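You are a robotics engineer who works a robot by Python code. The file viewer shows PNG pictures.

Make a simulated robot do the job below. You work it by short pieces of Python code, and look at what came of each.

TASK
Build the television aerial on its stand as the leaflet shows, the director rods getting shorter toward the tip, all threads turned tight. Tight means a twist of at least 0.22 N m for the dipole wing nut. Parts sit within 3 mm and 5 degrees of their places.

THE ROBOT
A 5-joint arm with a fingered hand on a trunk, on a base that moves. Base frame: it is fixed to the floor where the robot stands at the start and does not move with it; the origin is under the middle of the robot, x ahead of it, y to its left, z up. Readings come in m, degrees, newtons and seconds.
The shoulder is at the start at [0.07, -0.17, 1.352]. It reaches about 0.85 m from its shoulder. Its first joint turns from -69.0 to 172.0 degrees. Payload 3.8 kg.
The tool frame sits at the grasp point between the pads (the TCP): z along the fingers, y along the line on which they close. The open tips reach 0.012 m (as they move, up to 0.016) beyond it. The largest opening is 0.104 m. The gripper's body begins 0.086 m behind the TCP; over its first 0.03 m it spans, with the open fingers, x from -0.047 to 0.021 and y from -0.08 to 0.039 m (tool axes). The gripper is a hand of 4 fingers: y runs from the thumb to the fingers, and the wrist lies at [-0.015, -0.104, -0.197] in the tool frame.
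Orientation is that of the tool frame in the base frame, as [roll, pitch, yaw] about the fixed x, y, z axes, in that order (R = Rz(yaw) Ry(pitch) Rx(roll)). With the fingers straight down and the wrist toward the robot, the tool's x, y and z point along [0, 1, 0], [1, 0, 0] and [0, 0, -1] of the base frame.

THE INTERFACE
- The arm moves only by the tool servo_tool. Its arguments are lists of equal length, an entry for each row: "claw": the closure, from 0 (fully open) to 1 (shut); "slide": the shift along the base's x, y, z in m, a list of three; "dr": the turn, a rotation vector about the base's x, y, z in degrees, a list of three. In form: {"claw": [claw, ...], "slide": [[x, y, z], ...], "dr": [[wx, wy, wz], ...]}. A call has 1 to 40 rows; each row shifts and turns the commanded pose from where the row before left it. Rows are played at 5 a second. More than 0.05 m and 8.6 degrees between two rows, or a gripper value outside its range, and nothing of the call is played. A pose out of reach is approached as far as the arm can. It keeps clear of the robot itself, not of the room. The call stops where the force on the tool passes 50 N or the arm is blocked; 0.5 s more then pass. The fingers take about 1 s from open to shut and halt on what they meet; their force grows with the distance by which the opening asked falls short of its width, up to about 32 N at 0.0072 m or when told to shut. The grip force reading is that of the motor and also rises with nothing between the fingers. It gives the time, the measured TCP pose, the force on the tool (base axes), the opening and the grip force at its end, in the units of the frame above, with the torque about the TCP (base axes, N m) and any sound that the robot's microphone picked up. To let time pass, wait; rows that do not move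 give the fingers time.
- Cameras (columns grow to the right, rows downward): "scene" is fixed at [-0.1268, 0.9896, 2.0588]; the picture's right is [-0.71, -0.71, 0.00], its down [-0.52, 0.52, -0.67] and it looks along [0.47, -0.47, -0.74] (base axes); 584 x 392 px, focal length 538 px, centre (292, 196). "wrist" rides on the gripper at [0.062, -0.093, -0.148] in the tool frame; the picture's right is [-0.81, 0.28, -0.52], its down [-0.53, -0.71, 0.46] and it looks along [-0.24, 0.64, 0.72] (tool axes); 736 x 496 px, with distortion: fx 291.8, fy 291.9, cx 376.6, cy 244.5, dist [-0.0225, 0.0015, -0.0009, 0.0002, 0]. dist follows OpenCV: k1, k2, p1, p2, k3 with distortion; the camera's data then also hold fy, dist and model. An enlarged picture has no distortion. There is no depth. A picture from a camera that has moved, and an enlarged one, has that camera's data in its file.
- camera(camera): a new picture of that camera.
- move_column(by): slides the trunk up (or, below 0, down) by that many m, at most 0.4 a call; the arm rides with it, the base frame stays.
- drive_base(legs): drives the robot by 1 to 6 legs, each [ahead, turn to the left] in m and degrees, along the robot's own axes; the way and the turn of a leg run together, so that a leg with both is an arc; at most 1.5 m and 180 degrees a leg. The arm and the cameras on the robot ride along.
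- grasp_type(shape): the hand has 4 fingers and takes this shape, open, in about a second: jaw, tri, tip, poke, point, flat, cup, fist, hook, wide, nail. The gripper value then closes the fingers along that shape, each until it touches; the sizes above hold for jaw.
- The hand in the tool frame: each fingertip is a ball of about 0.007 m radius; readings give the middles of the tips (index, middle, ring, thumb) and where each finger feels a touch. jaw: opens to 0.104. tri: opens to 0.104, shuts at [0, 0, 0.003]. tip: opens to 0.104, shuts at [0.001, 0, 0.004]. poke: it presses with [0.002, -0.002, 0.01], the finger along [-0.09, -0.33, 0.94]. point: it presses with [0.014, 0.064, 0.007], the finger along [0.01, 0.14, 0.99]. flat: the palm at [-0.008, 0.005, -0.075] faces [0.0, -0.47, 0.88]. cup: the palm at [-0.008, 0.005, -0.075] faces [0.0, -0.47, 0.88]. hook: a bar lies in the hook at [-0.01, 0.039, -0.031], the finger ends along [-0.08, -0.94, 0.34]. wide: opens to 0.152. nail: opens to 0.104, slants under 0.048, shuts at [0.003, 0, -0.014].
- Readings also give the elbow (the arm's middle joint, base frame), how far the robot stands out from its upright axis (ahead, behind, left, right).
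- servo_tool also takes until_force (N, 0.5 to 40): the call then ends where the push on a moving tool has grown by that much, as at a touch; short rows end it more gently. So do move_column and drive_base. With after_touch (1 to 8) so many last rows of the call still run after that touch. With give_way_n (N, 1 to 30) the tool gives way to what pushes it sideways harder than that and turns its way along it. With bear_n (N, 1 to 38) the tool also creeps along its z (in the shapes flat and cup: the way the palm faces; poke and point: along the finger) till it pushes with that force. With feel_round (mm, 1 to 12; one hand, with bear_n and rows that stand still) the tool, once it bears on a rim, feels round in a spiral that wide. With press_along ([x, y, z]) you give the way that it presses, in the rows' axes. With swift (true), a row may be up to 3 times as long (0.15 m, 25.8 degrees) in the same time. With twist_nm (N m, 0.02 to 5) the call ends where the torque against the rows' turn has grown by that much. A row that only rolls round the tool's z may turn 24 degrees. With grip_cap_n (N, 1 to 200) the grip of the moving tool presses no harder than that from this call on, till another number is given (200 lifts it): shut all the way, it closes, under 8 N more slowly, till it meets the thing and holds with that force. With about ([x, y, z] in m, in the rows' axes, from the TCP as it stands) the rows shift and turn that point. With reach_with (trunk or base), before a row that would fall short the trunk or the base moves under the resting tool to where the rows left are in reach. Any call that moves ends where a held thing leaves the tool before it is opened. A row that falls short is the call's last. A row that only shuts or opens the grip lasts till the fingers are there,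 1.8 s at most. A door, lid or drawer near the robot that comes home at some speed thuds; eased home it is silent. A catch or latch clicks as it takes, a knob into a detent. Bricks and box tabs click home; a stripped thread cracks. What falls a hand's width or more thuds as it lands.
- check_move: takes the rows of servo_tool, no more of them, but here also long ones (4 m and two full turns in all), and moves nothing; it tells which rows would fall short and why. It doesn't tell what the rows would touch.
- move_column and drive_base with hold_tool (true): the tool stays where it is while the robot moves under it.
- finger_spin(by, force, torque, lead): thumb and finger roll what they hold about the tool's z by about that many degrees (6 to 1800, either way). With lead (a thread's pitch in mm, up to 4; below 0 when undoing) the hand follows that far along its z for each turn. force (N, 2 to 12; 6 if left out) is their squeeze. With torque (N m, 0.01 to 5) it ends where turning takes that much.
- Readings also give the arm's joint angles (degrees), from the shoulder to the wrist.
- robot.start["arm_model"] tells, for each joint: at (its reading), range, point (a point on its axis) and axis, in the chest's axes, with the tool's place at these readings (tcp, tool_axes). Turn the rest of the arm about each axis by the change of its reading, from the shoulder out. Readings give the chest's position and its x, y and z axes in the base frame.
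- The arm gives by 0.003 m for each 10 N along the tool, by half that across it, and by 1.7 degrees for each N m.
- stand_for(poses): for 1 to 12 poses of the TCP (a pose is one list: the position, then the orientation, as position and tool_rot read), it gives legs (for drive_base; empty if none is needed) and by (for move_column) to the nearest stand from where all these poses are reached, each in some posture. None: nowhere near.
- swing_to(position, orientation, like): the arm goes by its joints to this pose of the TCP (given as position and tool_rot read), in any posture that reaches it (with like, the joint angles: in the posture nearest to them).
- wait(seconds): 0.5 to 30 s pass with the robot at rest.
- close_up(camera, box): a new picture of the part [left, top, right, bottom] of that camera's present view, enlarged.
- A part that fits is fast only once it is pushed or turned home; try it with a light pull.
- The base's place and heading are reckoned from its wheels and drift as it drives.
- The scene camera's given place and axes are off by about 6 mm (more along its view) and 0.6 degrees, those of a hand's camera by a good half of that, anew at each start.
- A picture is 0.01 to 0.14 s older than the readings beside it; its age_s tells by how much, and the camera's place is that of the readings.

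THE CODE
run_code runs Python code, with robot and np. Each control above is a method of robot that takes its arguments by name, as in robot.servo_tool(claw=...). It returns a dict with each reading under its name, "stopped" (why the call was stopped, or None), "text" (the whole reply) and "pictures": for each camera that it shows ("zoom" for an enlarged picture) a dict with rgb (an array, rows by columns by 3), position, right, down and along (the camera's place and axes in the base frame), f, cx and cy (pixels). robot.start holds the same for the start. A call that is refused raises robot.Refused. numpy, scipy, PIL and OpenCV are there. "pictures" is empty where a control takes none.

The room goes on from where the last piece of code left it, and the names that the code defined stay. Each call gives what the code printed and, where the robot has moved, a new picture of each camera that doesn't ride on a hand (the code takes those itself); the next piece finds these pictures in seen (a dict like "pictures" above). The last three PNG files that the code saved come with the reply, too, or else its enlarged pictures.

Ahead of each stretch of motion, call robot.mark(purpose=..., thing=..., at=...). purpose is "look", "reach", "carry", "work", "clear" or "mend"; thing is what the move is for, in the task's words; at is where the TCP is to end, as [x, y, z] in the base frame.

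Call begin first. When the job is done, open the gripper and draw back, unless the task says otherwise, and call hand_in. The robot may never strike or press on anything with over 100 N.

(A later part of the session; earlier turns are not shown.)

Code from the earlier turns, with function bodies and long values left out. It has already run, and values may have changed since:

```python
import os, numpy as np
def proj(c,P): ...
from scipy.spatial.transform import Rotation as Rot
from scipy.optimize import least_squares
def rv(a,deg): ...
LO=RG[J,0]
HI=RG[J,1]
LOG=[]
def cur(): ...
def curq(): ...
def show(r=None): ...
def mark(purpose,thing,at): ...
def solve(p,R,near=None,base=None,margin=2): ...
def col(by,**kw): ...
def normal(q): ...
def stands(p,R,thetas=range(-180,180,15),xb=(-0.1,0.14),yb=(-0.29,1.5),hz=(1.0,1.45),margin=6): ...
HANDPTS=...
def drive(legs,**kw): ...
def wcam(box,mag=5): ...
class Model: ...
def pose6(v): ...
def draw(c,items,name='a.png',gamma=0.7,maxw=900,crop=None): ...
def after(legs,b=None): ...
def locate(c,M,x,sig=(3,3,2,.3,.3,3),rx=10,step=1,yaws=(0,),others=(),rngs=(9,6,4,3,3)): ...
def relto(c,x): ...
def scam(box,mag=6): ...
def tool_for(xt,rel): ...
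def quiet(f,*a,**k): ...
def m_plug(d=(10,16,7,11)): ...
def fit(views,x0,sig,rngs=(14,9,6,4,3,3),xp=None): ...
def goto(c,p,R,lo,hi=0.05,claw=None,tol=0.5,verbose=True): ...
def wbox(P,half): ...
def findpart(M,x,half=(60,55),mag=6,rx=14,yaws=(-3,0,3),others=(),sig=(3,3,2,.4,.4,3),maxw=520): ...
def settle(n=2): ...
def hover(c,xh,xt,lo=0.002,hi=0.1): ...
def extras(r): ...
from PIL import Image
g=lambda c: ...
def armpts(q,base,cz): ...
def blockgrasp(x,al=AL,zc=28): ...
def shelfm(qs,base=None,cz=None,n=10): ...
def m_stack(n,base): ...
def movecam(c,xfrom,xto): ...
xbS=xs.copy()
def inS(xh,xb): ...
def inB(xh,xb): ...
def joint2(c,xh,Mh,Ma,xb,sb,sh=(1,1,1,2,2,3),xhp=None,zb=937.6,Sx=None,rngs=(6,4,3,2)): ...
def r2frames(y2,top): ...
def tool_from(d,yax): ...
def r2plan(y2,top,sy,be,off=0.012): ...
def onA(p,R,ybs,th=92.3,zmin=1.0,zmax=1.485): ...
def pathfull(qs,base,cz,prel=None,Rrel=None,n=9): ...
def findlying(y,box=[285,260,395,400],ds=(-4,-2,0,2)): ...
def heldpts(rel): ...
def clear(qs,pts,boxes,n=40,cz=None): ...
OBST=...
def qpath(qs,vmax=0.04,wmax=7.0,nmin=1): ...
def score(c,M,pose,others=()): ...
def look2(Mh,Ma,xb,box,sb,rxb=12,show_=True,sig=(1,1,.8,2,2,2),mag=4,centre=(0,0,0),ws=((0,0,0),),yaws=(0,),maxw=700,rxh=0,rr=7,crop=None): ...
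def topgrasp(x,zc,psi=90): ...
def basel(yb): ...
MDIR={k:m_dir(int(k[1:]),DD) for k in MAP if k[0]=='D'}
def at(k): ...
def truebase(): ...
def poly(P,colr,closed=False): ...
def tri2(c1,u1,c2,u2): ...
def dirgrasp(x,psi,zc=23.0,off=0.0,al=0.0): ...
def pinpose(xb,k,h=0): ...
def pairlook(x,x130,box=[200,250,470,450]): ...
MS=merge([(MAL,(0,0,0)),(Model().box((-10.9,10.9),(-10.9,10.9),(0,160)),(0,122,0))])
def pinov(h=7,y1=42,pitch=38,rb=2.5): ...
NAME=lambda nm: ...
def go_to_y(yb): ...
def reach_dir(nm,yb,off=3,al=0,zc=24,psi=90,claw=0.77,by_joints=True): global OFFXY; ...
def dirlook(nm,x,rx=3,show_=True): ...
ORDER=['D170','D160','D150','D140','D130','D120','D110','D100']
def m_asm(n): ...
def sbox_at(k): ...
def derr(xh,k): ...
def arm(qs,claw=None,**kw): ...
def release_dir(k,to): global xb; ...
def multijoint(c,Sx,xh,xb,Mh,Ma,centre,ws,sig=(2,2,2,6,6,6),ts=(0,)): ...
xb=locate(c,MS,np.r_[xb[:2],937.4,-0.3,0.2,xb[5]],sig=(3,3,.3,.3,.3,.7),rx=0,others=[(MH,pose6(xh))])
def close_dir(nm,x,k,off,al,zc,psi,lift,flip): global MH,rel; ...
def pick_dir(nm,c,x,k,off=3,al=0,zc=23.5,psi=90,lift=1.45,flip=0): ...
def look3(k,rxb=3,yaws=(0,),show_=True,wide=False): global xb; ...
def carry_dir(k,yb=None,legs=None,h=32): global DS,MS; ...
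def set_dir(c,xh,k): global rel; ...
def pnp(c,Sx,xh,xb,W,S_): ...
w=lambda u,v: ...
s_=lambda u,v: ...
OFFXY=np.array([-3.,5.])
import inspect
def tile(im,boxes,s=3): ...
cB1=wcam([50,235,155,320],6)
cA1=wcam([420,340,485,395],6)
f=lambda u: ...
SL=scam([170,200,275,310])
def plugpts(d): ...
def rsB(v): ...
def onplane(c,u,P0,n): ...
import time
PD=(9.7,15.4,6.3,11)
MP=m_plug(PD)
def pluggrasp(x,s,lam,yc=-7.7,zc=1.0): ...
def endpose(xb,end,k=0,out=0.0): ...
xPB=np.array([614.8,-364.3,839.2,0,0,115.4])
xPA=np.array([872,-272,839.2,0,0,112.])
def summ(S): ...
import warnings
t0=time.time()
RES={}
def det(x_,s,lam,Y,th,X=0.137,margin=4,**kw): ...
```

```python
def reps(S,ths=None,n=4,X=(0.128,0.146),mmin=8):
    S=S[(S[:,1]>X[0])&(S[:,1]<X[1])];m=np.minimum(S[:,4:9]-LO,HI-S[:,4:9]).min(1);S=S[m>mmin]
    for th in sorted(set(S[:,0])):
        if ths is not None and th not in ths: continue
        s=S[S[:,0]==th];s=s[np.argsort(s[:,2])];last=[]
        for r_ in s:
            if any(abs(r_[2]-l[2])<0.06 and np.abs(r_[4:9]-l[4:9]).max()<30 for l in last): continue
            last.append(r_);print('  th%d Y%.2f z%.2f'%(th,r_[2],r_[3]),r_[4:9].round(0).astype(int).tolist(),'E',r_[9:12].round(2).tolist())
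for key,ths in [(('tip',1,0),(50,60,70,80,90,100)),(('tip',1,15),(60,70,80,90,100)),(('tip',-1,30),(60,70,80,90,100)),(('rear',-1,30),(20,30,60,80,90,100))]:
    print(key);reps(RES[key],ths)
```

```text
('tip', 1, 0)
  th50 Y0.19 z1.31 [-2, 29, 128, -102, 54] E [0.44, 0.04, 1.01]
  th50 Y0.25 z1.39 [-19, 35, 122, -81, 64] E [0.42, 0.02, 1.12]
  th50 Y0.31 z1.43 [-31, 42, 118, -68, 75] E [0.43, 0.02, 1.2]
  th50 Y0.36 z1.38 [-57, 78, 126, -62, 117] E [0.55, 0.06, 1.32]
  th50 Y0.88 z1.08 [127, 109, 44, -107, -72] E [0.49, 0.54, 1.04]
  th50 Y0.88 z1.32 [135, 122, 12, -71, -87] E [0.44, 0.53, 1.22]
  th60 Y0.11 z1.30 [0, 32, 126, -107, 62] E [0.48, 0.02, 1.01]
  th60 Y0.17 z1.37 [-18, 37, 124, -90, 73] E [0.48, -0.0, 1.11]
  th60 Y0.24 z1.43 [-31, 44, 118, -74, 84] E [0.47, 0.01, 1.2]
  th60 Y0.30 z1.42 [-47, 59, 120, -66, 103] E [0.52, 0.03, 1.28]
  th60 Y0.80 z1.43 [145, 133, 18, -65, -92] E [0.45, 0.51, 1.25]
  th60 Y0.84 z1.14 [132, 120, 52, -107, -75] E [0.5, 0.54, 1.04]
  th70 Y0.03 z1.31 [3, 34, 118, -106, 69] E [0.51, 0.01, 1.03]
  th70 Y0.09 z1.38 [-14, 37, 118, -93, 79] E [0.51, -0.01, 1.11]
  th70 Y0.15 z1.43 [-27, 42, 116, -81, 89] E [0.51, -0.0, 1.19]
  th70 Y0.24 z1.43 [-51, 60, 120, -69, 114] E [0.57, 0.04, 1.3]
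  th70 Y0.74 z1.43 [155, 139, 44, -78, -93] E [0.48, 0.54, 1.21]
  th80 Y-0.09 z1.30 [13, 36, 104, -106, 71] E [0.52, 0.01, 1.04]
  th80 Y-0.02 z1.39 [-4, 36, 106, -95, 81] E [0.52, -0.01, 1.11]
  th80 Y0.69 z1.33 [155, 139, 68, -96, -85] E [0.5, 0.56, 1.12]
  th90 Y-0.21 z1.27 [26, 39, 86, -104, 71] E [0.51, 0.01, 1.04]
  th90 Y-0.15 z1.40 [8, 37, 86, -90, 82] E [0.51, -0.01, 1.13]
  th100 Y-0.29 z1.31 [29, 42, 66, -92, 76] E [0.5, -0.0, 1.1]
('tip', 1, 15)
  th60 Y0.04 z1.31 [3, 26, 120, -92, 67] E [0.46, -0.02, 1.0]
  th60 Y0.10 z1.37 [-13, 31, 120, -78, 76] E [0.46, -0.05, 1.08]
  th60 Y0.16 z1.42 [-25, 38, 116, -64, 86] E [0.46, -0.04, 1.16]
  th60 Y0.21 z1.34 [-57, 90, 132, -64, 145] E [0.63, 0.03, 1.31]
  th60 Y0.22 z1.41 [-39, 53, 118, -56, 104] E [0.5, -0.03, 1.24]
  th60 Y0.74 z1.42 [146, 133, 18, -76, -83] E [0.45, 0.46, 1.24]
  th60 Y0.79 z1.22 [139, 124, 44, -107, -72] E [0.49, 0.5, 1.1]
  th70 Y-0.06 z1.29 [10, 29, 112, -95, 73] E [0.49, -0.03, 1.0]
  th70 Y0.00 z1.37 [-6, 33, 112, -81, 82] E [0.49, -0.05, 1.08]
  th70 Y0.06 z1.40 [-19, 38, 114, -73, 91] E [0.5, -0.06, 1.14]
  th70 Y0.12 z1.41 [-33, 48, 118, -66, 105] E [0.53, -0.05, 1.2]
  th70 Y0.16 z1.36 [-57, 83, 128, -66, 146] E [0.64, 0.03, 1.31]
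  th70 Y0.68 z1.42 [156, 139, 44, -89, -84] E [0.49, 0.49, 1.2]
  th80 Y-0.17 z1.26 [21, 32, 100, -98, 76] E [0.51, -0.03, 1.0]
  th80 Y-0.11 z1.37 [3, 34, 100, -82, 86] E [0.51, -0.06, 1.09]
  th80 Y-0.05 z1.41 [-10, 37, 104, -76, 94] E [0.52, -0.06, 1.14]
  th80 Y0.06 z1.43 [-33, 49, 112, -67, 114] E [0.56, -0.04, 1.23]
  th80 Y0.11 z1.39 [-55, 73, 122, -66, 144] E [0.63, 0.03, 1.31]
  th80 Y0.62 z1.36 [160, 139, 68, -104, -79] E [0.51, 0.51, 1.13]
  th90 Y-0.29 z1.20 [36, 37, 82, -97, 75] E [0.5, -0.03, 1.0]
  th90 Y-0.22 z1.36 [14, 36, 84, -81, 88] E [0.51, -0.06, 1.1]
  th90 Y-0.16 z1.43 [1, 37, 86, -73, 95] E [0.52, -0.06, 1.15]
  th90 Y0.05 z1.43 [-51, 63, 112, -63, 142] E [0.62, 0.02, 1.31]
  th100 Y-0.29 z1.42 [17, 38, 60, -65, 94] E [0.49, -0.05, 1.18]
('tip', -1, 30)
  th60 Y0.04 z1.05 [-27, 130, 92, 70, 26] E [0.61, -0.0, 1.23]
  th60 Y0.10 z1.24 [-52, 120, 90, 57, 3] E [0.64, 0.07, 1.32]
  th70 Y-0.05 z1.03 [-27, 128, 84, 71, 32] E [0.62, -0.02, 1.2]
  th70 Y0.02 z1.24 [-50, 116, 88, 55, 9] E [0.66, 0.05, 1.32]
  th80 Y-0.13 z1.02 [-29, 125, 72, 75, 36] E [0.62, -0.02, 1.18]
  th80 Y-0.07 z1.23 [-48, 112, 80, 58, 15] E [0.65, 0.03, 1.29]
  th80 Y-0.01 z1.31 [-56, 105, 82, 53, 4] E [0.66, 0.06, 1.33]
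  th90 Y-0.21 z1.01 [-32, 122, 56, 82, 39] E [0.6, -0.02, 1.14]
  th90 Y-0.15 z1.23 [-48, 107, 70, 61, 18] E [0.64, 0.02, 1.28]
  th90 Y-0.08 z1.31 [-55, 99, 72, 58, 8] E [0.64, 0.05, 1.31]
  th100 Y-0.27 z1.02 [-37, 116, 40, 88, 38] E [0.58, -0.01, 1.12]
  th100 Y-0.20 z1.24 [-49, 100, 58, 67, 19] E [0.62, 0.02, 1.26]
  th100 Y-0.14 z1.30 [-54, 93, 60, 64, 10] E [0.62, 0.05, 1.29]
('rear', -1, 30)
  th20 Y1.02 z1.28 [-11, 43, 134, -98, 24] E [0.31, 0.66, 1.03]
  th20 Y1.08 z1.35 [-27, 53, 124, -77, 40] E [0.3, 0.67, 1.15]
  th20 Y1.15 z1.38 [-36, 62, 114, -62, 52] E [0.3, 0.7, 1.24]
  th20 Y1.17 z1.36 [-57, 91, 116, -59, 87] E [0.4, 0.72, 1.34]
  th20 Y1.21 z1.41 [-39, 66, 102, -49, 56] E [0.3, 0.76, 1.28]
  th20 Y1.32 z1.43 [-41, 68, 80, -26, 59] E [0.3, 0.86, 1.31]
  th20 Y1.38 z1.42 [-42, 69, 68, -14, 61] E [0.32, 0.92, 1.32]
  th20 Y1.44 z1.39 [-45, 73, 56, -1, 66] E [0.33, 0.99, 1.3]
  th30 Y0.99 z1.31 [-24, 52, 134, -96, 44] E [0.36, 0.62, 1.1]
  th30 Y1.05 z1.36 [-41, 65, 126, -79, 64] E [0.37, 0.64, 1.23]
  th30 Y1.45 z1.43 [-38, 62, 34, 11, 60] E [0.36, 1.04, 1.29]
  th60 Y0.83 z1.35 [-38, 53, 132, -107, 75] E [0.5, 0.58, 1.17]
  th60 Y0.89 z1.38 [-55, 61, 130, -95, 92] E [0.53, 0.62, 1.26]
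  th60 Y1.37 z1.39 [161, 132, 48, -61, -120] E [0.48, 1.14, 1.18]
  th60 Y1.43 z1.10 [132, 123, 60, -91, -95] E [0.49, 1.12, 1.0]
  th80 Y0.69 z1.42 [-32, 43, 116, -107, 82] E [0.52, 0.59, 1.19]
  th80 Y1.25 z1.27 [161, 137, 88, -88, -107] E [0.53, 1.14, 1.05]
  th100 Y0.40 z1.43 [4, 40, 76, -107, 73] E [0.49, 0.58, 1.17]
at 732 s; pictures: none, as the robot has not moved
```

```python
for nm in('tip','rear'):
  for s in(1,-1):
    for k in(1,3):
      for lam in((0,30) if nm=='tip' else (30,45)):
        p_,R_=pluggrasp(endpose(xb,nm,k),s,lam)
        if R_[2,1]>0.5: continue
        S_=stands(p_,R_,thetas=range(0,121,10),xb=(0.12,0.148),hz=(0.8,1.43));RES[nm,s,lam,k]=S_;print(nm,s,'k',k,'lam',lam,'z-axis',R_[:,2].round(2),summ(S_))
        if len(S_): reps(S_,(30,60,80,90,100),mmin=12)
print('pickB -1 30');reps(RES['pickB',-1,30],mmin=6)
print('pickB 1 0');reps(RES['pickB',1,0],mmin=6)
print('pickA -1 30');reps(RES['pickA',-1,30],mmin=4,X=(0.11,0.15))
```

```text
tip 1 k 1 lam 0 z-axis [-1.   -0.07  0.  ] B n59 th[60, 70, 80] Y -0.02..0.11 z 1.00..1.09
tip 1 k 1 lam 30 z-axis [-0.9   0.44  0.  ] B n1402 th[30, 40, 50, 60, 70, 80, 90, 100, 110, 120] Y -0.24..0.38 z 0.81..1.29
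  th60 Y0.07 z1.02 [-35, 123, 80, 83, -121] E [0.64, 0.01, 1.15]
  th80 Y-0.11 z0.97 [-31, 117, 62, 88, -108] E [0.64, -0.02, 1.09]
  th80 Y-0.05 z1.14 [-48, 107, 64, 80, -127] E [0.64, 0.03, 1.18]
  th90 Y-0.18 z0.97 [-33, 113, 48, 94, -106] E [0.63, -0.01, 1.07]
  th90 Y-0.12 z1.16 [-48, 101, 58, 79, -125] E [0.65, 0.02, 1.18]
  th100 Y-0.23 z1.01 [-38, 106, 34, 98, -109] E [0.61, 0.01, 1.06]
  th100 Y-0.16 z1.15 [-48, 94, 42, 88, -124] E [0.62, 0.03, 1.14]
tip -1 k 3 lam 0 z-axis [ 1.    0.07 -0.  ] A n123 th[20, 30, 40, 50] Y 0.86..1.03 z 0.97..1.40 | B n835 th[0, 10, 20, 30, 90, 100, 110, 120] Y -0.29..1.04 z 0.91..1.43
  th30 Y1.01 z1.13 [146, 106, 16, -85, 89] E [0.38, 0.57, 1.07]
  th100 Y0.00 z1.31 [-34, 55, 118, -102, -59] E [0.57, 0.06, 1.13]
  th100 Y0.06 z1.31 [-48, 59, 124, -101, -46] E [0.59, 0.1, 1.18]
tip -1 k 3 lam 30 z-axis [ 0.83  0.56 -0.  ] A n35 th[30, 40, 50, 60] Y 0.69..0.90 z 1.10..1.43 | B n1249 th[0, 10, 20, 30, 40, 80, 90, 100, 110, 120] Y -0.29..0.93 z 0.88..1.43
  th30 Y0.36 z1.30 [-40, 49, 130, -36, -133] E [0.31, -0.03, 1.1]
  th30 Y0.81 z1.34 [-39, 61, 26, 68, -121] E [0.36, 0.4, 1.2]
  th90 Y-0.13 z1.21 [-10, 52, 122, -89, -103] E [0.57, -0.07, 1.0]
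  th90 Y-0.07 z1.24 [-29, 65, 128, -85, -83] E [0.61, -0.05, 1.09]
  th100 Y-0.27 z1.22 [4, 49, 100, -84, -108] E [0.53, -0.08, 1.0]
  th100 Y-0.20 z1.26 [-12, 54, 108, -82, -95] E [0.57, -0.07, 1.06]
  th100 Y-0.14 z1.27 [-29, 63, 116, -81, -78] E [0.6, -0.04, 1.12]
  th100 Y-0.08 z1.28 [-52, 81, 124, -82, -50] E [0.63, 0.05, 1.22]
rear 1 k 1 lam 30 z-axis [ 0.9  -0.44 -0.  ] A n65 th[40, 50, 60] Y 1.39..1.50 z 1.13..1.32 | B n796 th[0, 10, 20, 90, 100, 110, 120] Y 0.23..1.50 z 1.19..1.43
rear 1 k 1 lam 45 z-axis [ 0.75 -0.66 -0.  ] A n74 th[50, 60, 70] Y 1.37..1.50 z 1.16..1.30 | B n1615 th[0, 10, 20, 30, 40, 50, 60, 70, 80, 90, 110, 120] Y 0.27..1.50 z 1.19..1.43
  th60 Y1.46 z1.21 [157, 128, 64, -69, 115] E [0.5, 1.21, 1.03]
  th90 Y0.80 z1.42 [-45, 37, 106, -103, -32] E [0.5, 0.7, 1.2]
rear -1 k 3 lam 30 z-axis [-0.83 -0.56  0.  ] B n5 th[30, 40] Y 1.21..1.36 z 1.09..1.33
rear -1 k 3 lam 45 z-axis [-0.66 -0.75  0.  ] B n87 th[30, 40] Y 1.02..1.44 z 0.99..1.43
  th30 Y1.23 z1.37 [22, 43, 34, -102, -53] E [0.51, 0.97, 1.15]
  th30 Y1.29 z1.34 [25, 49, 26, -96, -59] E [0.52, 1.01, 1.15]
  th30 Y1.35 z1.29 [28, 56, 20, -92, -66] E [0.53, 1.05, 1.14]
  th30 Y1.41 z1.13 [33, 71, 28, -102, -82] E [0.51, 1.07, 1.05]
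pickB -1 30
  th10 Y0.17 z1.21 [15, 48, 80, -103, 48] E [0.37, -0.22, 1.0]
  th10 Y0.23 z1.24 [18, 49, 64, -89, 45] E [0.38, -0.16, 1.04]
  th10 Y0.29 z1.22 [26, 53, 50, -80, 38] E [0.4, -0.11, 1.05]
  th10 Y0.35 z1.12 [39, 60, 42, -80, 25] E [0.42, -0.07, 1.01]
  th20 Y0.05 z1.28 [4, 44, 86, -109, 64] E [0.38, -0.29, 1.04]
  th20 Y0.11 z1.34 [5, 44, 68, -92, 63] E [0.38, -0.23, 1.1]
  th20 Y0.17 z1.38 [7, 45, 50, -75, 61] E [0.41, -0.17, 1.14]
  th20 Y0.23 z1.37 [15, 48, 32, -63, 55] E [0.44, -0.11, 1.16]
  th20 Y0.29 z1.32 [26, 53, 16, -54, 45] E [0.47, -0.06, 1.15]
  th20 Y0.35 z1.21 [39, 63, 10, -54, 30] E [0.48, -0.02, 1.11]
  th30 Y-0.05 z1.34 [-2, 39, 84, -109, 76] E [0.4, -0.34, 1.08]
  th30 Y0.01 z1.41 [-2, 39, 66, -91, 76] E [0.4, -0.27, 1.14]
  th30 Y0.17 z1.43 [13, 45, 18, -54, 65] E [0.47, -0.11, 1.2]
  th30 Y0.38 z0.99 [54, 85, 14, -69, 10] E [0.48, -0.01, 1.0]
  th40 Y-0.14 z1.40 [-5, 33, 80, -108, 87] E [0.42, -0.37, 1.11]
  th50 Y-0.25 z1.43 [-1, 28, 72, -109, 95] E [0.45, -0.39, 1.13]
pickB 1 0
  th0 Y0.02 z1.05 [-55, 141, 66, 84, 37] E [0.45, -0.36, 1.18]
  th0 Y0.08 z0.99 [-58, 140, 44, 103, 35] E [0.44, -0.3, 1.1]
  th10 Y-0.15 z1.04 [-40, 141, 96, 61, 53] E [0.47, -0.49, 1.22]
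  th10 Y-0.09 z1.14 [-56, 135, 86, 59, 41] E [0.49, -0.45, 1.25]
  th20 Y-0.21 z1.16 [-52, 132, 100, 44, 50] E [0.53, -0.52, 1.27]
pickA -1 30
  th60 Y-0.14 z1.17 [37, 59, 34, -108, 66] E [0.64, -0.19, 1.05]
  th60 Y-0.07 z1.18 [38, 62, 22, -97, 62] E [0.64, -0.14, 1.08]
  th60 Y-0.01 z1.08 [41, 72, 26, -102, 51] E [0.64, -0.12, 1.02]
  th60 Y0.05 z1.14 [41, 72, 8, -84, 51] E [0.65, -0.06, 1.08]
  th70 Y-0.21 z1.15 [41, 63, 24, -107, 67] E [0.64, -0.19, 1.06]
  th70 Y-0.15 z1.10 [42, 71, 22, -106, 59] E [0.64, -0.16, 1.03]
  th70 Y-0.08 z1.02 [43, 80, 22, -106, 50] E [0.64, -0.13, 1.0]
  th70 Y0.02 z0.98 [44, 89, 12, -96, 41] E [0.65, -0.06, 1.0]
  th80 Y-0.22 z1.06 [44, 78, 16, -107, 59] E [0.64, -0.17, 1.03]
  th90 Y-0.28 z1.02 [45, 86, 10, -108, 59] E [0.64, -0.17, 1.02]
at 732 s; pictures: none, as the robot has not moved
```

```python
x0=at('D100');pp,Rp=dirgrasp(x0,90,23.5,2,0);b=after([(0,-12)])
z,q,E=solve(pp,Rp,near=curq(),base=b,margin=3)[0];print(z,q.round(0))
cz=z+0.07
cl=clear([curq(),q],HANDPTS,OBST+[((.55,-.42,.8),(.92,-.05,.857))],cz=cz);print(cl.min(),cl.argmin());assert cl.min()>0.02
release_dir(6,cz);mark('reach',NAME('D100'),pp)
arm([q]);drive([(0,-12)]);settle(1);show()
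c,x=findpart(MDIR['D100'],x0,half=(110,90),mag=5,rx=20,sig=(3,3,.3,.2,.2,3),maxw=700);print('off map',(x-x0)[[0,1,5]].round(1));OFFXY=OFFXY+(x-x0)[:2]
```

```text
1.2664450645726018 [-60.  65.  19.  84.  49.]
0.05885748258719148 39
['mean force: [-0.2, -1.66, 1.08]', 'ft_torque: [-0.03, 0.0, 0.04]', 'touch: [[0.002, 0.0284, -0.0013], -, -, -]', "joints allow a turn about the tool's z of: [0.0, 0.0]"]
t740.4 tcp [ 0.8031 -0.3734  0.9263] psi 97.60 z-axis [ 0.002  -0.0015 -1.    ] q [-59.7  64.6  19.1  83.1  48.9] base [ 0.14  -0.229 78.8  ] chestz 1.3393 F [ 0.1 -0.   0.3] gap 0.0245 grip 0.1 model err [0.4 1.2 0.6] STOP: None
fit [ 801.54 -373.98  829.43   -0.07    0.01    7.26] sd [0.1  0.15 0.28 0.19 0.18 0.21] n 220 inl 0.83 med 0.64px
off map [ 0.9 -2.1 -0.9]
at 740 s; pictures: scene, a.png
```

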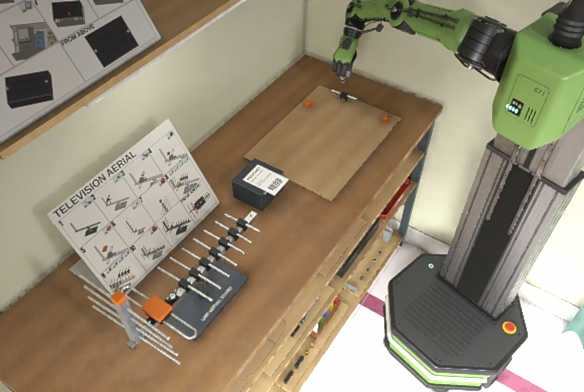

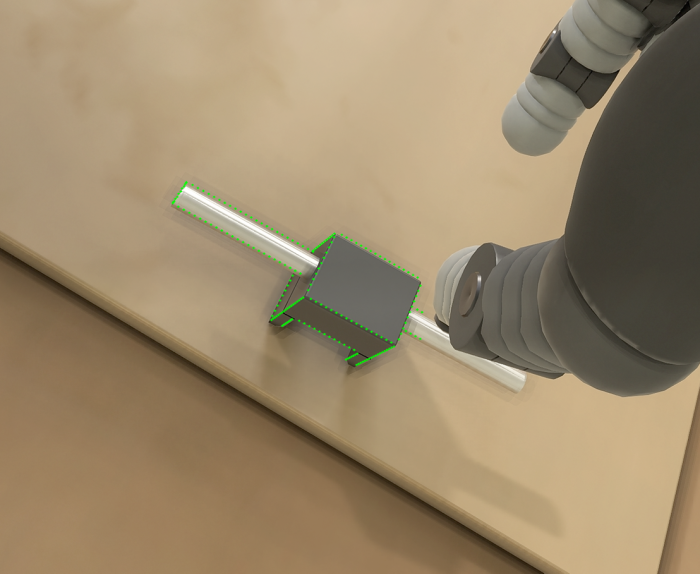

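```python
c,xh=pick_dir('D100',c,x,7,off=2,al=0,lift=1.35)
```

```text
goto d [ -0.8  -1.8 -70.9] rot [-0.01  0.1  -0.46] dz -0.6 pre 0.0 resid 0.00 q [-60.  64.  19.  83.  49.] every row is in reach
to go [ 0.1 -0.6 13.2] clearance [3.5 4.5]
fit [ 801.96 -374.82  829.35    0.01    0.06    7.56] sd [0.12 0.29 0.41 0.19 0.17 0.25] n 155 inl 0.90 med 0.35px
left [-0.2 -0.6  0.2]
['mean force: [-0.03, -0.07, 0.1]', 'ft_torque: [-0.02, 0.0, 0.02]', 'touch: [[0.001, 0.0103, 0.0042], -, -, [0.0007, -0.008, 0.0027]]', "joints allow a turn about the tool's z of: [0.0, 0.0]"]
t746.8 tcp [ 0.8028 -0.3754  0.9326] psi 97.20 z-axis [-0.  0. -1.] q [-59.6  64.4  18.4  83.7  49.2] base [ 0.14  -0.228 78.8  ] chestz 1.3441 F [ 0.  -1.  -0.4] gap 0.0139 grip 10.3 model err [ 0.  -0.7  0.4] STOP: None
held [ 802.19 -374.23  906.4    -0.75    0.71    8.64] [0.13 0.35 0.4  0.69 0.28 0.32] n 141 inl 0.85 med 0.37px
guess [ 802.6 -375.1  906.5    0.2    0.3    7.8]
at 747 s; pictures: scene, c.png
```

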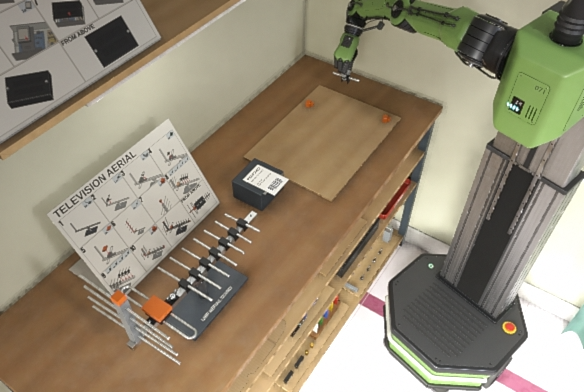

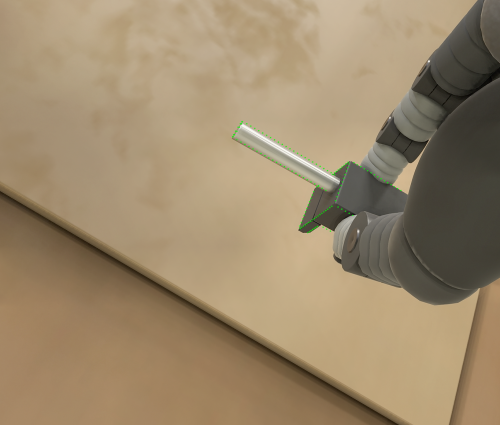

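```python
c,xh=carry_dir(7,legs=[(0,12)])
```

```text
place 1.282 [-52. 122.  78.  13. 121.]
clearance 0.048 0.051
t752.7 tcp [0.6411 0.3214 0.987 ] psi 92.70 z-axis [ 0.0083  0.0091 -0.9999] q [-52.4 121.7  78.3  12.  120.4] base [ 0.142 -0.226 91.4  ] chestz 1.2856 F [0.1 0.6 0.2] gap 0.0138 grip 9.9 model err [ 0.6  0.1 -0. ] STOP: None
xb [623.6 627.7 937.2  -0.    0.1   3.8] vs guess [-0.1 -0.1  0.3  0.9  0.4 -2. ] scores 95 131 err [-3.07  3.33 31.84  0.9   0.08 -1.76]
at 753 s; pictures: scene, a.png, b.png
```

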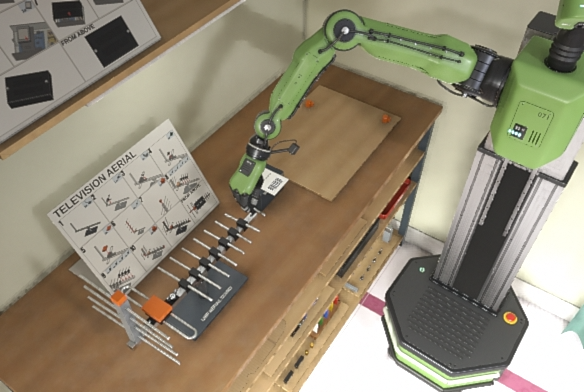

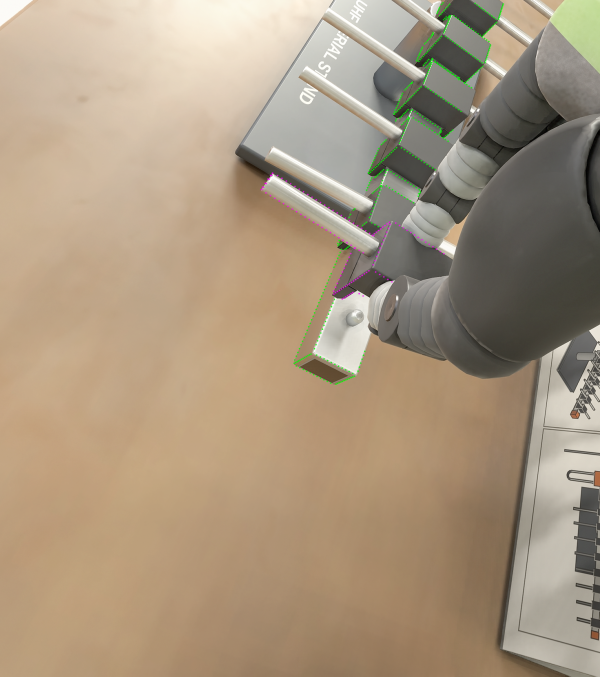

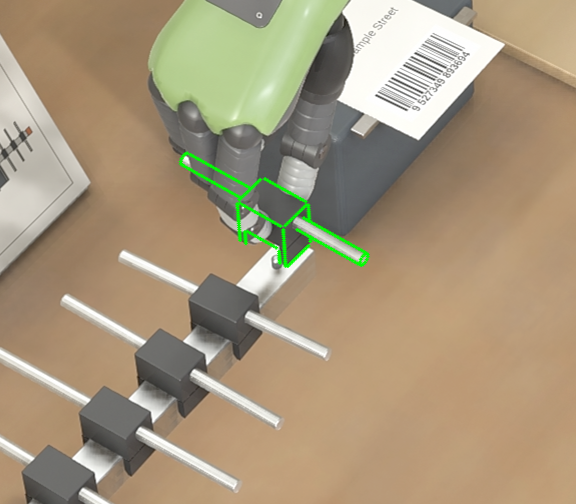

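```python
rel=relto(c,xh);hover(c,xh,pinpose(xb,7,13.5));show();c,xh=look3(7)
```

```text
goto d [  3.1  -2.8 -18.1] rot [-0.84 -0.33  1.76] dz -0.5 pre 0.0 resid 0.00 q [-53. 122.  77.  14. 119.] every row is in reach
t755.2 tcp [0.6448 0.3199 0.968 ] psi 94.39 z-axis [ 0.0111 -0.0079 -0.9999] q [-52.7 121.8  76.7  14.8 119.1] base [ 0.142 -0.226 91.4  ] chestz 1.2646 F [-0.8 -0.3 -0.8] gap 0.0139 grip 10.1 model err [ 1.3 -0.2 -0.8] STOP: None
xb [624.1 626.8 938.1  -0.2   0.2   3.7] vs guess [ 0.6 -0.2  0.5 -1.4 -0.4  2.4] scores 92 114 err [ 0.3   0.73 13.44 -1.27 -0.42  2.39]
at 755 s; pictures: scene, a.png, b.png
```

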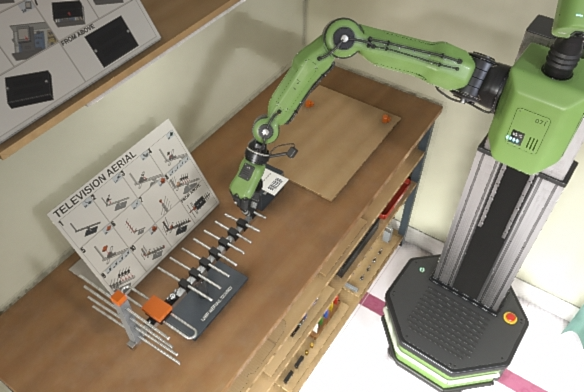

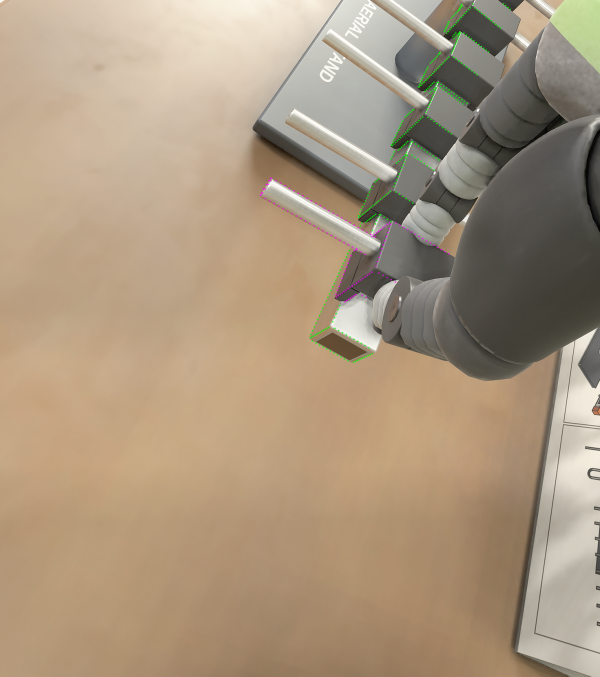

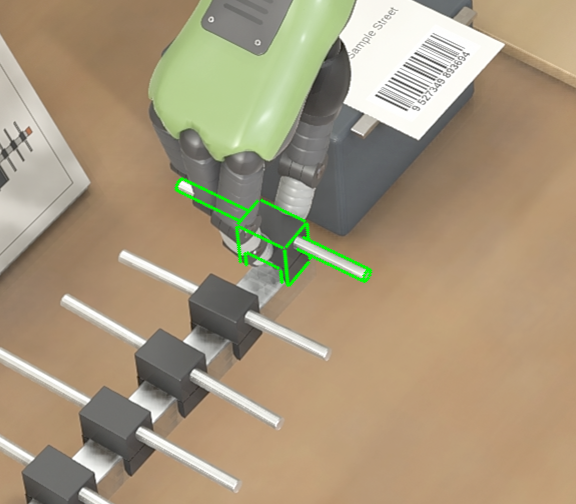

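```python
rel=relto(c,xh);mark('work',NAME('D100'),tool_for(pinpose(xb,7),rel)[0]);z0=cur()[0][2]
r=col(-0.019,until_force=7);show();extras(r);print('went',round(z0-cur()[0][2],4))
c,xh=look3(7)
```

```text
t757.2 tcp [0.6455 0.3204 0.9547] psi 94.50 z-axis [ 0.0092 -0.0063 -0.9999] q [-52.6 122.   76.3  15.2 119.3] base [ 0.142 -0.226 91.4  ] chestz 1.2470 F [-1.  -1.3  3. ] gap 0.0141 grip 10.1 model err [-0.8  0.2 -1.6] STOP: the force on the tool changed by as much as was asked; the commanded pose is now the measured one
['ft_torque: [-0.01, -0.03, -0.02]', 'touch: [[0.0016, 0.0099, 0.0037], -, -, [0.001, -0.0094, 0.0018]]', 'heard: snap']
went 0.0133
xb [624.3 626.6 937.7   0.    0.1   3.7] vs guess [-0.6 -0.6  0.3  1.4  0.4  0.5] scores 112 101 err [ 0.26  0.33 -0.93 -0.03  0.2   2.97]
at 757 s; pictures: scene, a.png, b.png
```

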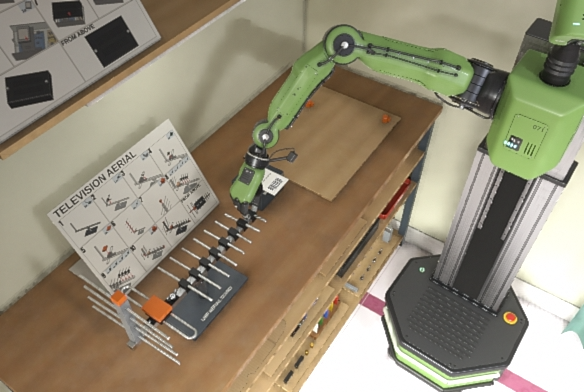

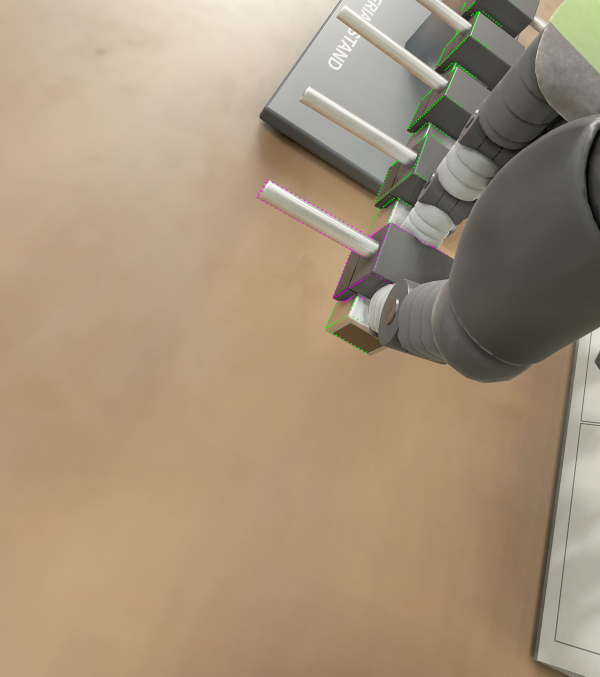

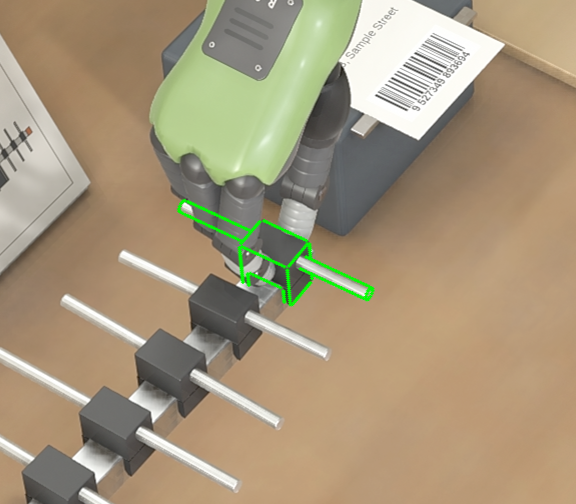

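```python
WA=[(lambda a,l,s,ls:(a,0,a),(202,93)),(lambda a,l,s,ls:(a,-l,a),(271,109)),(lambda a,l,s,ls:(-a,-l,a),(286,238)),(lambda a,l,s,ls:(-a,0,a),(212,226)),(lambda a,l,s,ls:(-a,0,-a),(129,243)),(lambda a,l,s,ls:(-s,ls,s),(137,189)),(lambda a,l,s,ls:(s,ls,s),(133,110)),(lambda a,l,s,ls:(s,ls,-s),(88,124)),(lambda a,l,s,ls:(-s,ls,-s),(94,205)),(lambda a,l,s,ls:(-s,0,s),(193,199))]
def rsA(v):
    P_,R_=pose6(np.r_[v[0],v[1],829.5+v[3],0,0,v[2]]);return np.concatenate([proj(cA1,P_+R_@np.array(g(*v[3:]))/1000)-u for g,u in WA])
s=least_squares(rsA,[872,-272,112,9.6,15.5,6.3,11]);print(s.x.round(2),s.fun.round(1))
xPA=np.array([s.x[0],s.x[1],839.2,0,0,s.x[2]]);b0=after([])
for lam in(-8,-5,-2):
  for th in(62,66,70,74,78): print('pick',lam,th,det(xPA,1,lam,b0[1],th,X=b0[0]))
for lam in(-8,-5,-2):
  for d in(0.06,0.09,0.12,0.15,0.18):
    b=after([(d,0)]);S_=solve(*pluggrasp(endpose(xb,'tip'),1,lam),base=b,margin=4)
    print('place',lam,d,[(round(z,3),q.round(0).tolist(),normal(q)[0].round(2).tolist()) for z,q,E in S_])
```

```text
[ 876.39 -269.35  112.15    9.71   15.11    5.69   10.8 ] [-0.6 -0.1 -0.2 -0.1  0.   0.9  2.1 -0.7 -1.3 -2.1  3.2  1.3  1.4  2.5 -1.7  0.9 -3.1 -4.3 -0.1  1.6]
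pick -8 62 z1.14 [-56, 99, 37, 77, 53] E[0.64, -0.35, 1.14]
pick -8 66 z1.15 [-56, 94, 33, 78, 51] E[0.64, -0.34, 1.14]
pick -8 70 z1.16 [-57, 89, 28, 81, 50] E[0.64, -0.33, 1.13]
pick -8 74 z1.16 [-57, 85, 21, 85, 49] E[0.64, -0.31, 1.12]
pick -8 78 z1.14 [-57, 81, 12, 92, 49] E[0.64, -0.29, 1.09]
pick -5 62 z1.11 [-56, 101, 32, 83, 56] E[0.65, -0.34, 1.12]
pick -5 66 z1.12 [-57, 96, 28, 85, 55] E[0.65, -0.33, 1.12]
pick -5 70 z1.13 [-58, 91, 23, 88, 53] E[0.65, -0.32, 1.11]
pick -5 74 z1.12 [-58, 87, 15, 93, 53] E[0.65, -0.3, 1.09]
pick -5 78 
pick -2 62 z1.07 [-56, 103, 25, 92, 61] E[0.65, -0.33, 1.08] ; z0.96 [-53, 108, 9, 109, 66] E[0.65, -0.31, 1.0]
pick -2 66 z1.08 [-57, 99, 21, 94, 59] E[0.65, -0.32, 1.08]
pick -2 70 z1.07 [-58, 95, 13, 99, 58] E[0.65, -0.3, 1.06]
pick -2 74 
pick -2 78 
place -8 0.06 [(np.float64(1.304), [19.0, 40.0, 87.0, -107.0, 71.0], [0.45, -0.86, 0.23, 3.92, 6.55, 1.83])]
place -8 0.09 [(np.float64(1.38), [11.0, 38.0, 84.0, -98.0, 77.0], [0.49, -0.76, 0.42, 3.29, 7.51, 1.36])]
place -8 0.12 [(np.float64(1.426), [4.0, 38.0, 83.0, -91.0, 81.0], [0.52, -0.67, 0.53, 2.72, 8.11, 0.96])]
place -8 0.15 [(np.float64(1.46), [-1.0, 37.0, 82.0, -86.0, 84.0], [0.55, -0.58, 0.6, 2.18, 8.55, 0.59])]
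place -8 0.18 [(np.float64(1.486), [-6.0, 37.0, 82.0, -82.0, 87.0], [0.57, -0.49, 0.66, 1.63, 8.91, 0.23])]
place -5 0.06 [(np.float64(1.347), [15.0, 39.0, 84.0, -99.0, 76.0], [0.48, -0.81, 0.34, 3.44, 7.26, 1.83])]
place -5 0.09 [(np.float64(1.404), [8.0, 38.0, 83.0, -92.0, 80.0], [0.52, -0.71, 0.48, 2.81, 7.99, 1.43])]
place -5 0.12 [(np.float64(1.443), [3.0, 37.0, 82.0, -87.0, 84.0], [0.55, -0.62, 0.56, 2.23, 8.5, 1.06])]
place -5 0.15 [(np.float64(1.472), [-3.0, 37.0, 82.0, -82.0, 87.0], [0.57, -0.53, 0.63, 1.66, 8.9, 0.7])]
place -5 0.18 [(np.float64(1.495), [-8.0, 37.0, 82.0, -78.0, 90.0], [0.59, -0.44, 0.68, 1.09, 9.22, 0.34])]
place -2 0.06 [(np.float64(1.377), [13.0, 38.0, 83.0, -93.0, 79.0], [0.51, -0.75, 0.42, 2.94, 7.8, 1.91])]
place -2 0.09 [(np.float64(1.422), [6.0, 37.0, 82.0, -87.0, 83.0], [0.54, -0.66, 0.52, 2.31, 8.4, 1.54])]
place -2 0.12 [(np.float64(1.456), [1.0, 37.0, 81.0, -82.0, 87.0], [0.57, -0.57, 0.6, 1.7, 8.85, 1.19])]
place -2 0.15 [(np.float64(1.481), [-4.0, 37.0, 81.0, -78.0, 90.0], [0.59, -0.47, 0.65, 1.11, 9.21, 0.83])]
place -2 0.18 [(np.float64(1.501), [-9.0, 37.0, 82.0, -75.0, 93.0], [0.62, -0.38, 0.69, 0.52, 9.49, 0.47])]
at 757 s; pictures: none, as the robot has not moved
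```

```python
LAM=-5;GK=dict(yc=-8.3,zc=1.5)
pp,Rp=pluggrasp(xPA,1,LAM,**GK);b=after([(0,-23)])
z,q,E=solve(pp,Rp,near=curq(),base=b,margin=3)[0];print(z,q.round(0))
cz=1.30
OB2=OBST+[((.56,.30,.9),(.74,.62,.956))]
cl=clear([curq(),q],HANDPTS,OB2,cz=cz);print(cl.min(),cl.argmin(),shelfm([curq(),q],cz=cz));assert cl.min()>0.02
release_dir(7,cz);mark('reach','end plug for the tip',pp)
arm([q]);drive([(0,-23)]);col(0.905-cur()[0][2]);settle(1);show()
c,x=findpart(MP,xPA,half=(70,60),mag=6,rx=16,sig=(3,3,.3,.2,.2,3),maxw=700);print('off map',(x-xPA)[[0,1,5]].round(1))
```

```text
1.126343432399578 [-58.  93.  25.  87.  54.]
0.031773141063401275 12 0.112
['mean force: [0.02, -1.38, 1.24]', 'ft_torque: [0.02, 0.0, -0.02]', 'touch: [[0.0021, 0.0279, -0.0022], -, -, -]', "joints allow a turn about the tool's z of: [0.0, 0.0]"]
t766.2 tcp [ 0.8858 -0.2595  0.904 ] psi 112.50 z-axis [ 0.0821  0.034  -0.996 ] q [-57.6  93.   25.1  86.2  53.9] base [ 0.139 -0.229 68.9  ] chestz 1.1892 F [-0.2  0.7 -0.5] gap 0.0244 grip 0.1 model err [-0.8  0.5  0.1] STOP: None
fit [ 876.35 -270.22  839.2     0.01   -0.03  112.02] sd [0.07 0.15 0.29 0.19 0.18 0.41] n 159 inl 0.66 med 0.89px
off map [-0.  -0.9 -0.1]
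at 766 s; pictures: scene, a.png
```

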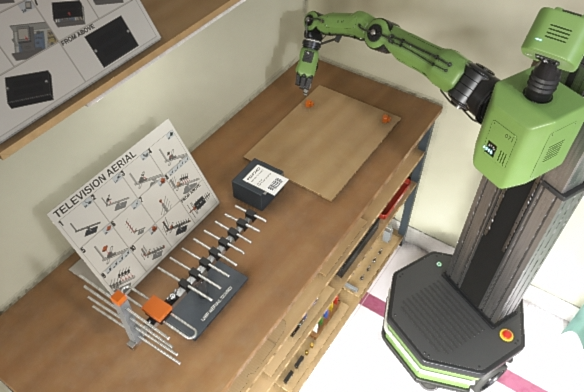

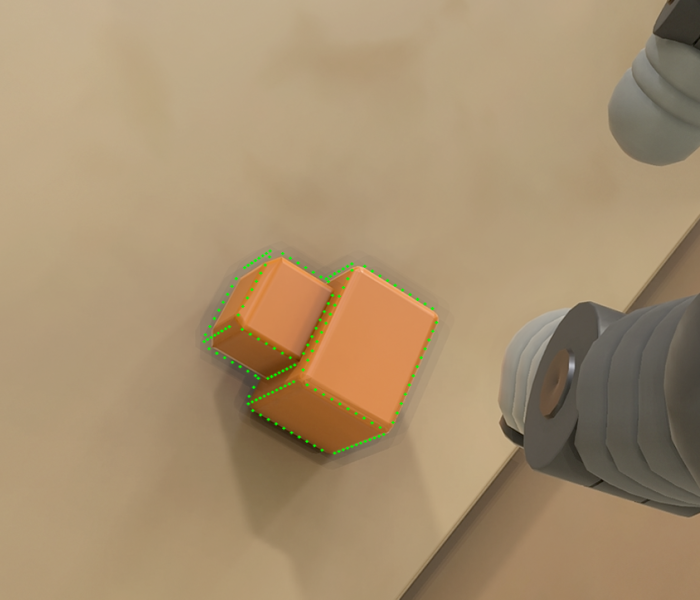

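```python
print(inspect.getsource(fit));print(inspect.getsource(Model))
cA2=c;xA2=x.copy()
SL=scam([160,200,275,320]);MS=m_asm(8)
its=[]
for k in range(8):
    m=MDIR[ORDER[k]];x0=pinpose(xbS,k);xk=quiet(locate,SL,m,x0,sig=(1,1,.3,.3,1,3),rx=0,others=[(MS,pose6(xbS))],rngs=(5,4,3,2));print(ORDER[k],(xk-x0).round(1));its.append((m,pose6(x0),()))
draw(SL,its,maxw=1000)
```

```text
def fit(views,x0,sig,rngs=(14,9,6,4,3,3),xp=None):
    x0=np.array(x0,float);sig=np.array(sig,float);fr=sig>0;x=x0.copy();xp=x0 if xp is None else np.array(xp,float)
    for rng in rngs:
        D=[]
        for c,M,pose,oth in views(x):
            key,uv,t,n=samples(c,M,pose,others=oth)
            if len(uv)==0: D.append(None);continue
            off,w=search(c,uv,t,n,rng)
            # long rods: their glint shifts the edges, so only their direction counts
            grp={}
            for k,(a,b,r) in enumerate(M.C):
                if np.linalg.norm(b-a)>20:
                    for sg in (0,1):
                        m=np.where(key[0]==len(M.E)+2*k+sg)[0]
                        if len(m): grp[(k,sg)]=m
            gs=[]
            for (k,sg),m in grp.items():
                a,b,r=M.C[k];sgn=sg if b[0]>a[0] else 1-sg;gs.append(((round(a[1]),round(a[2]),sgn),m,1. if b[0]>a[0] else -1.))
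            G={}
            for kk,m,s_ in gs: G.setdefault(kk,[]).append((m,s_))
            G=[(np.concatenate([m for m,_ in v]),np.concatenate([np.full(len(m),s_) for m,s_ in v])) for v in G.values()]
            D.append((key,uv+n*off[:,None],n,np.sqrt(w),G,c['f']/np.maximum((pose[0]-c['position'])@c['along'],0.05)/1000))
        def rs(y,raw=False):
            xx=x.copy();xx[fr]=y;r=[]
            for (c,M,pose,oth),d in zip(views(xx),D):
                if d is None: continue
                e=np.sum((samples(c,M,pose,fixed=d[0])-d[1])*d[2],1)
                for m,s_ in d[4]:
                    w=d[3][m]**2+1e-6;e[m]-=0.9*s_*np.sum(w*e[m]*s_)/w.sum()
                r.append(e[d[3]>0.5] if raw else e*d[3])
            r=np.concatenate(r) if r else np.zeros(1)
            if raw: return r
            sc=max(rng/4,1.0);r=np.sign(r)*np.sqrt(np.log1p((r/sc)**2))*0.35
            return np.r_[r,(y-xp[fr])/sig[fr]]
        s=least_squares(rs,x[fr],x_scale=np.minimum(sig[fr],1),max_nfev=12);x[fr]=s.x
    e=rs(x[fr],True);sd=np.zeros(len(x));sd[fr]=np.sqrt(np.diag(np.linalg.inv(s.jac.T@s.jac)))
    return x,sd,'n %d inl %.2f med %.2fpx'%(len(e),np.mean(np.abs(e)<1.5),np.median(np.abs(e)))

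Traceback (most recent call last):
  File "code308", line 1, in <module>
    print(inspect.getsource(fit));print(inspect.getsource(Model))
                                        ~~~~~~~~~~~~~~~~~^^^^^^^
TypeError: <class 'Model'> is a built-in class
at 766 s; pictures: none, as the robot has not moved
```

```python
cA2=c;xA2=x.copy()
SL=scam([160,200,275,320]);MS=m_asm(8)
its=[]
for k in range(8):
    m=MDIR[ORDER[k]];x0=pinpose(xbS,k);xk=quiet(locate,SL,m,x0,sig=(1,1,.3,.3,1,3),rx=0,rngs=(5,4,3,2));print(ORDER[k],(xk-x0).round(1));its.append((m,pose6(x0),()))
draw(SL,its,maxw=1000)
def m_plug2(d):
    a,l,s,ls,ch=d;M=Model();M.box((-a,a),(-l,0),(-a,a));M.box((-s,s),(0,ls-ch),(-s,s),edges=False)
    for i in(1,-1):
        for j in(1,-1): M.line((i*s,0,j*s),(i*s,ls-ch,j*s))
    t=s-ch
    for (p,q_) in[((t,t),(t,-t)),((t,-t),(-t,-t)),((-t,-t),(-t,t)),((-t,t),(t,t))]: M.line((p[0],ls,p[1]),(q_[0],ls,q_[1]))
    for (p,q_) in[((s,s),(s,-s)),((s,-s),(-s,-s)),((-s,-s),(-s,s)),((-s,s),(s,s))]: M.line((p[0],0,p[1]),(q_[0],0,q_[1]))
    return M
def vw(v):
    M=m_plug2(np.r_[v[:4],0.8]);return [(cc,M,pose6(np.r_[v[4+3*i],v[5+3*i],839.4,0,0,v[6+3*i]]),()) for i,cc in enumerate((cA2,cA1,cB1))]
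v,sd,info=fit(vw,[9.6,15.2,6.0,11,*xA2[[0,1,5]],876.39,-269.35,112.15,614.84,-364.31,115.41],[.5,.8,.5,.8]+[1,1,2]*3,rngs=(7,5,4,3,3));print(v.round(2),info)
ims=[draw(cc,[(M,po,())],name=None) for cc,M,po,_ in vw(v)]
o=Image.new('RGB',(1300,520));o.paste(Image.fromarray(ims[0]).crop((200,230,600,630)),(0,0));o.paste(Image.fromarray(ims[1]),(400,0));o.paste(Image.fromarray(ims[2]).crop((80,80,580,450)),(800,0));o.save('b.png')
```

```text
D170 [-0.  -0.1 -0.  -0.1 -0.   0.7]
D160 [-0.1  0.  -0.  -0.1  0.   0.3]
D150 [-0.1  0.1 -0.  -0.1  0.  -0. ]
D140 [-0.2  0.1 -0.  -0.1  0.2 -0.5]
D130 [-0.3  0.3 -0.  -0.1  0.2  0.6]
D120 [-0.3  0.3 -0.  -0.1  0.1 -0.9]
D110 [-0.3  0.4 -0.  -0.1  0.1  3.3]
D100 [-0.3  0.4 -0.  -0.1  0.2  2.9]
[   9.55   15.16    5.9    10.86  876.63 -270.19  111.49  876.49 -269.51  111.95  614.64 -364.24  115.35] n 328 inl 0.78 med 0.60px
at 766 s; pictures: a.png, b.png
```

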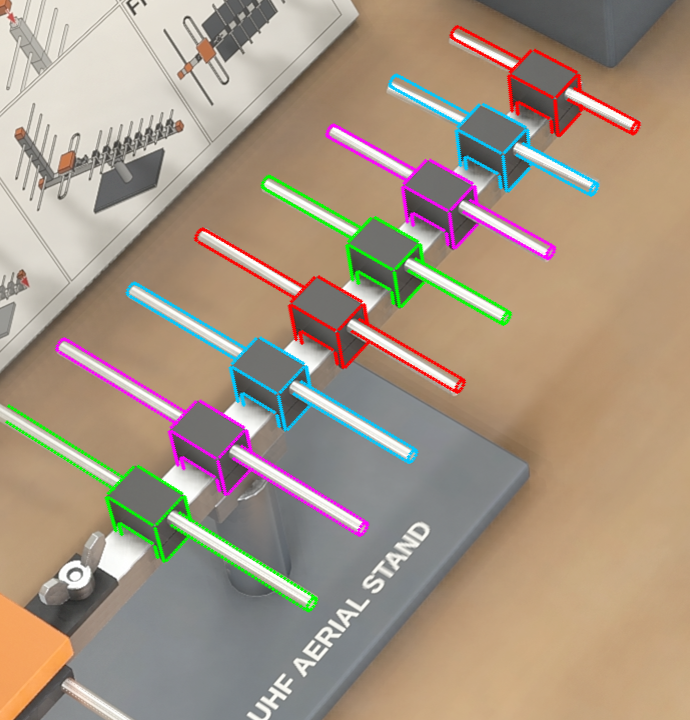

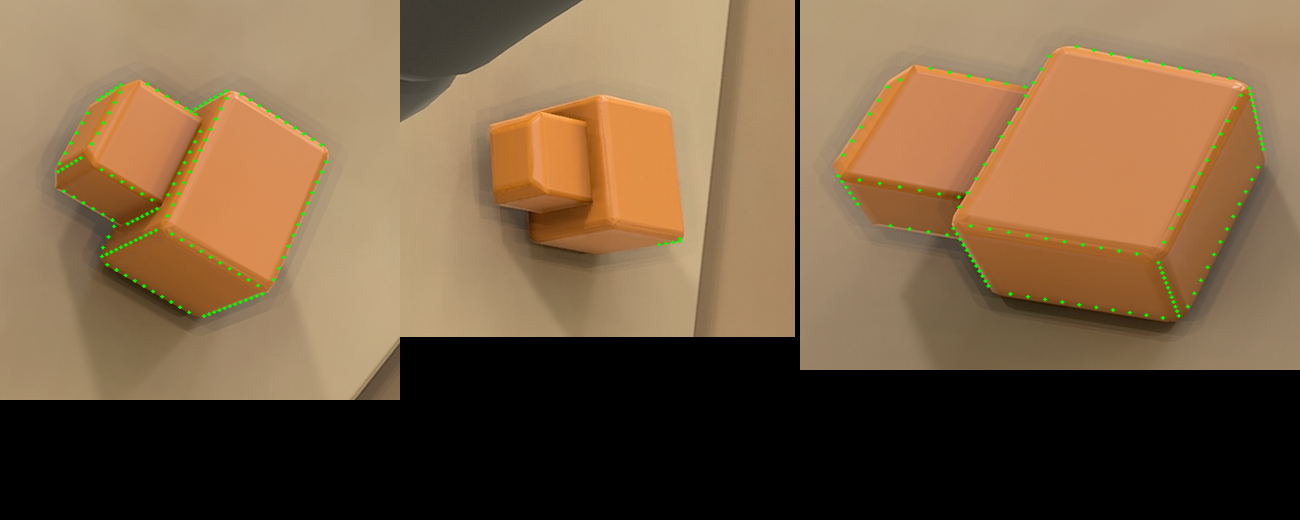

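```python
MP=m_plug2((9.55,15.2,5.9,10.9,0.8));x=np.array([876.63,-270.19,839.4,0,0,111.6])
def pluglook(x,rx=3,show_=True,half=(70,60)):
    c=wcam(wbox(x[:3]/1000,half),6);x=x.copy();x[2]=839.4;x[3:5]=0;x=locate(c,MP,x,sig=(3,3,.3,.2,.2,1.5),rx=rx,step=0.7,rngs=(7,5,4,3,3));x[2]=839.4;x[3:5]=0
    if show_: draw(c,[(MP,pose6(x),())],maxw=600)
    return c,x
def plugerr(c,x,s,lam):
    pp,Rp=pluggrasp(x,s,lam,**GK);R0_=pose6(x)[1];e=R0_.T@(pp-c['tool'][0])*1000
    t=np.array(LOG[-1]['fingertips'])*1000;ey=Rp[:,1]@(pp-c['tool'][0])*1000
    print('to go (across, along spigot, up)',e.round(1),'clearance',np.round((t[0,1]-ey-17,ey-t[3,1]-17),1),'rot',np.degrees(Rot.from_matrix(Rp@c['tool'][1].T).as_rotvec()).round(1));return e,R0_
pp,Rp=pluggrasp(x,1,LAM,**GK);h=goto(c,pp,Rp,lo=0.03,hi=0.09,claw=0.73);col(-h+0.018);settle(2);show()
c,x=pluglook(x);e,R0_=plugerr(c,x,1,LAM)
```

```text
goto d [ -3.7  -8.5 -60.5] rot [ 0.05  0.09 -0.85] dz -12.4 pre 0.0 resid 0.00 q [-58.  92.  26.  85.  53.] every row is in reach
t768.7 tcp [ 0.8813 -0.2687  0.8638] psi 111.51 z-axis [ 0.0821  0.0342 -0.996 ] q [-57.8  91.6  26.   84.9  53.3] base [ 0.139 -0.229 68.9  ] chestz 1.1598 F [ 0.5 -0.4 -0.3] gap 0.0274 grip 0.1 model err [ 1.9 -0.4 -0.5] STOP: None
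fit [ 875.78 -270.93  839.26   -0.03   -0.03  110.75] sd [0.07 0.2  0.28 0.19 0.19 0.43] n 131 inl 0.66 med 1.00px
to go (across, along spigot, up) [ -0.2  -0.1 -18.4] clearance [3.9 3.8] rot [-0.   0.  -0.8]
at 769 s; pictures: scene, a.png
```

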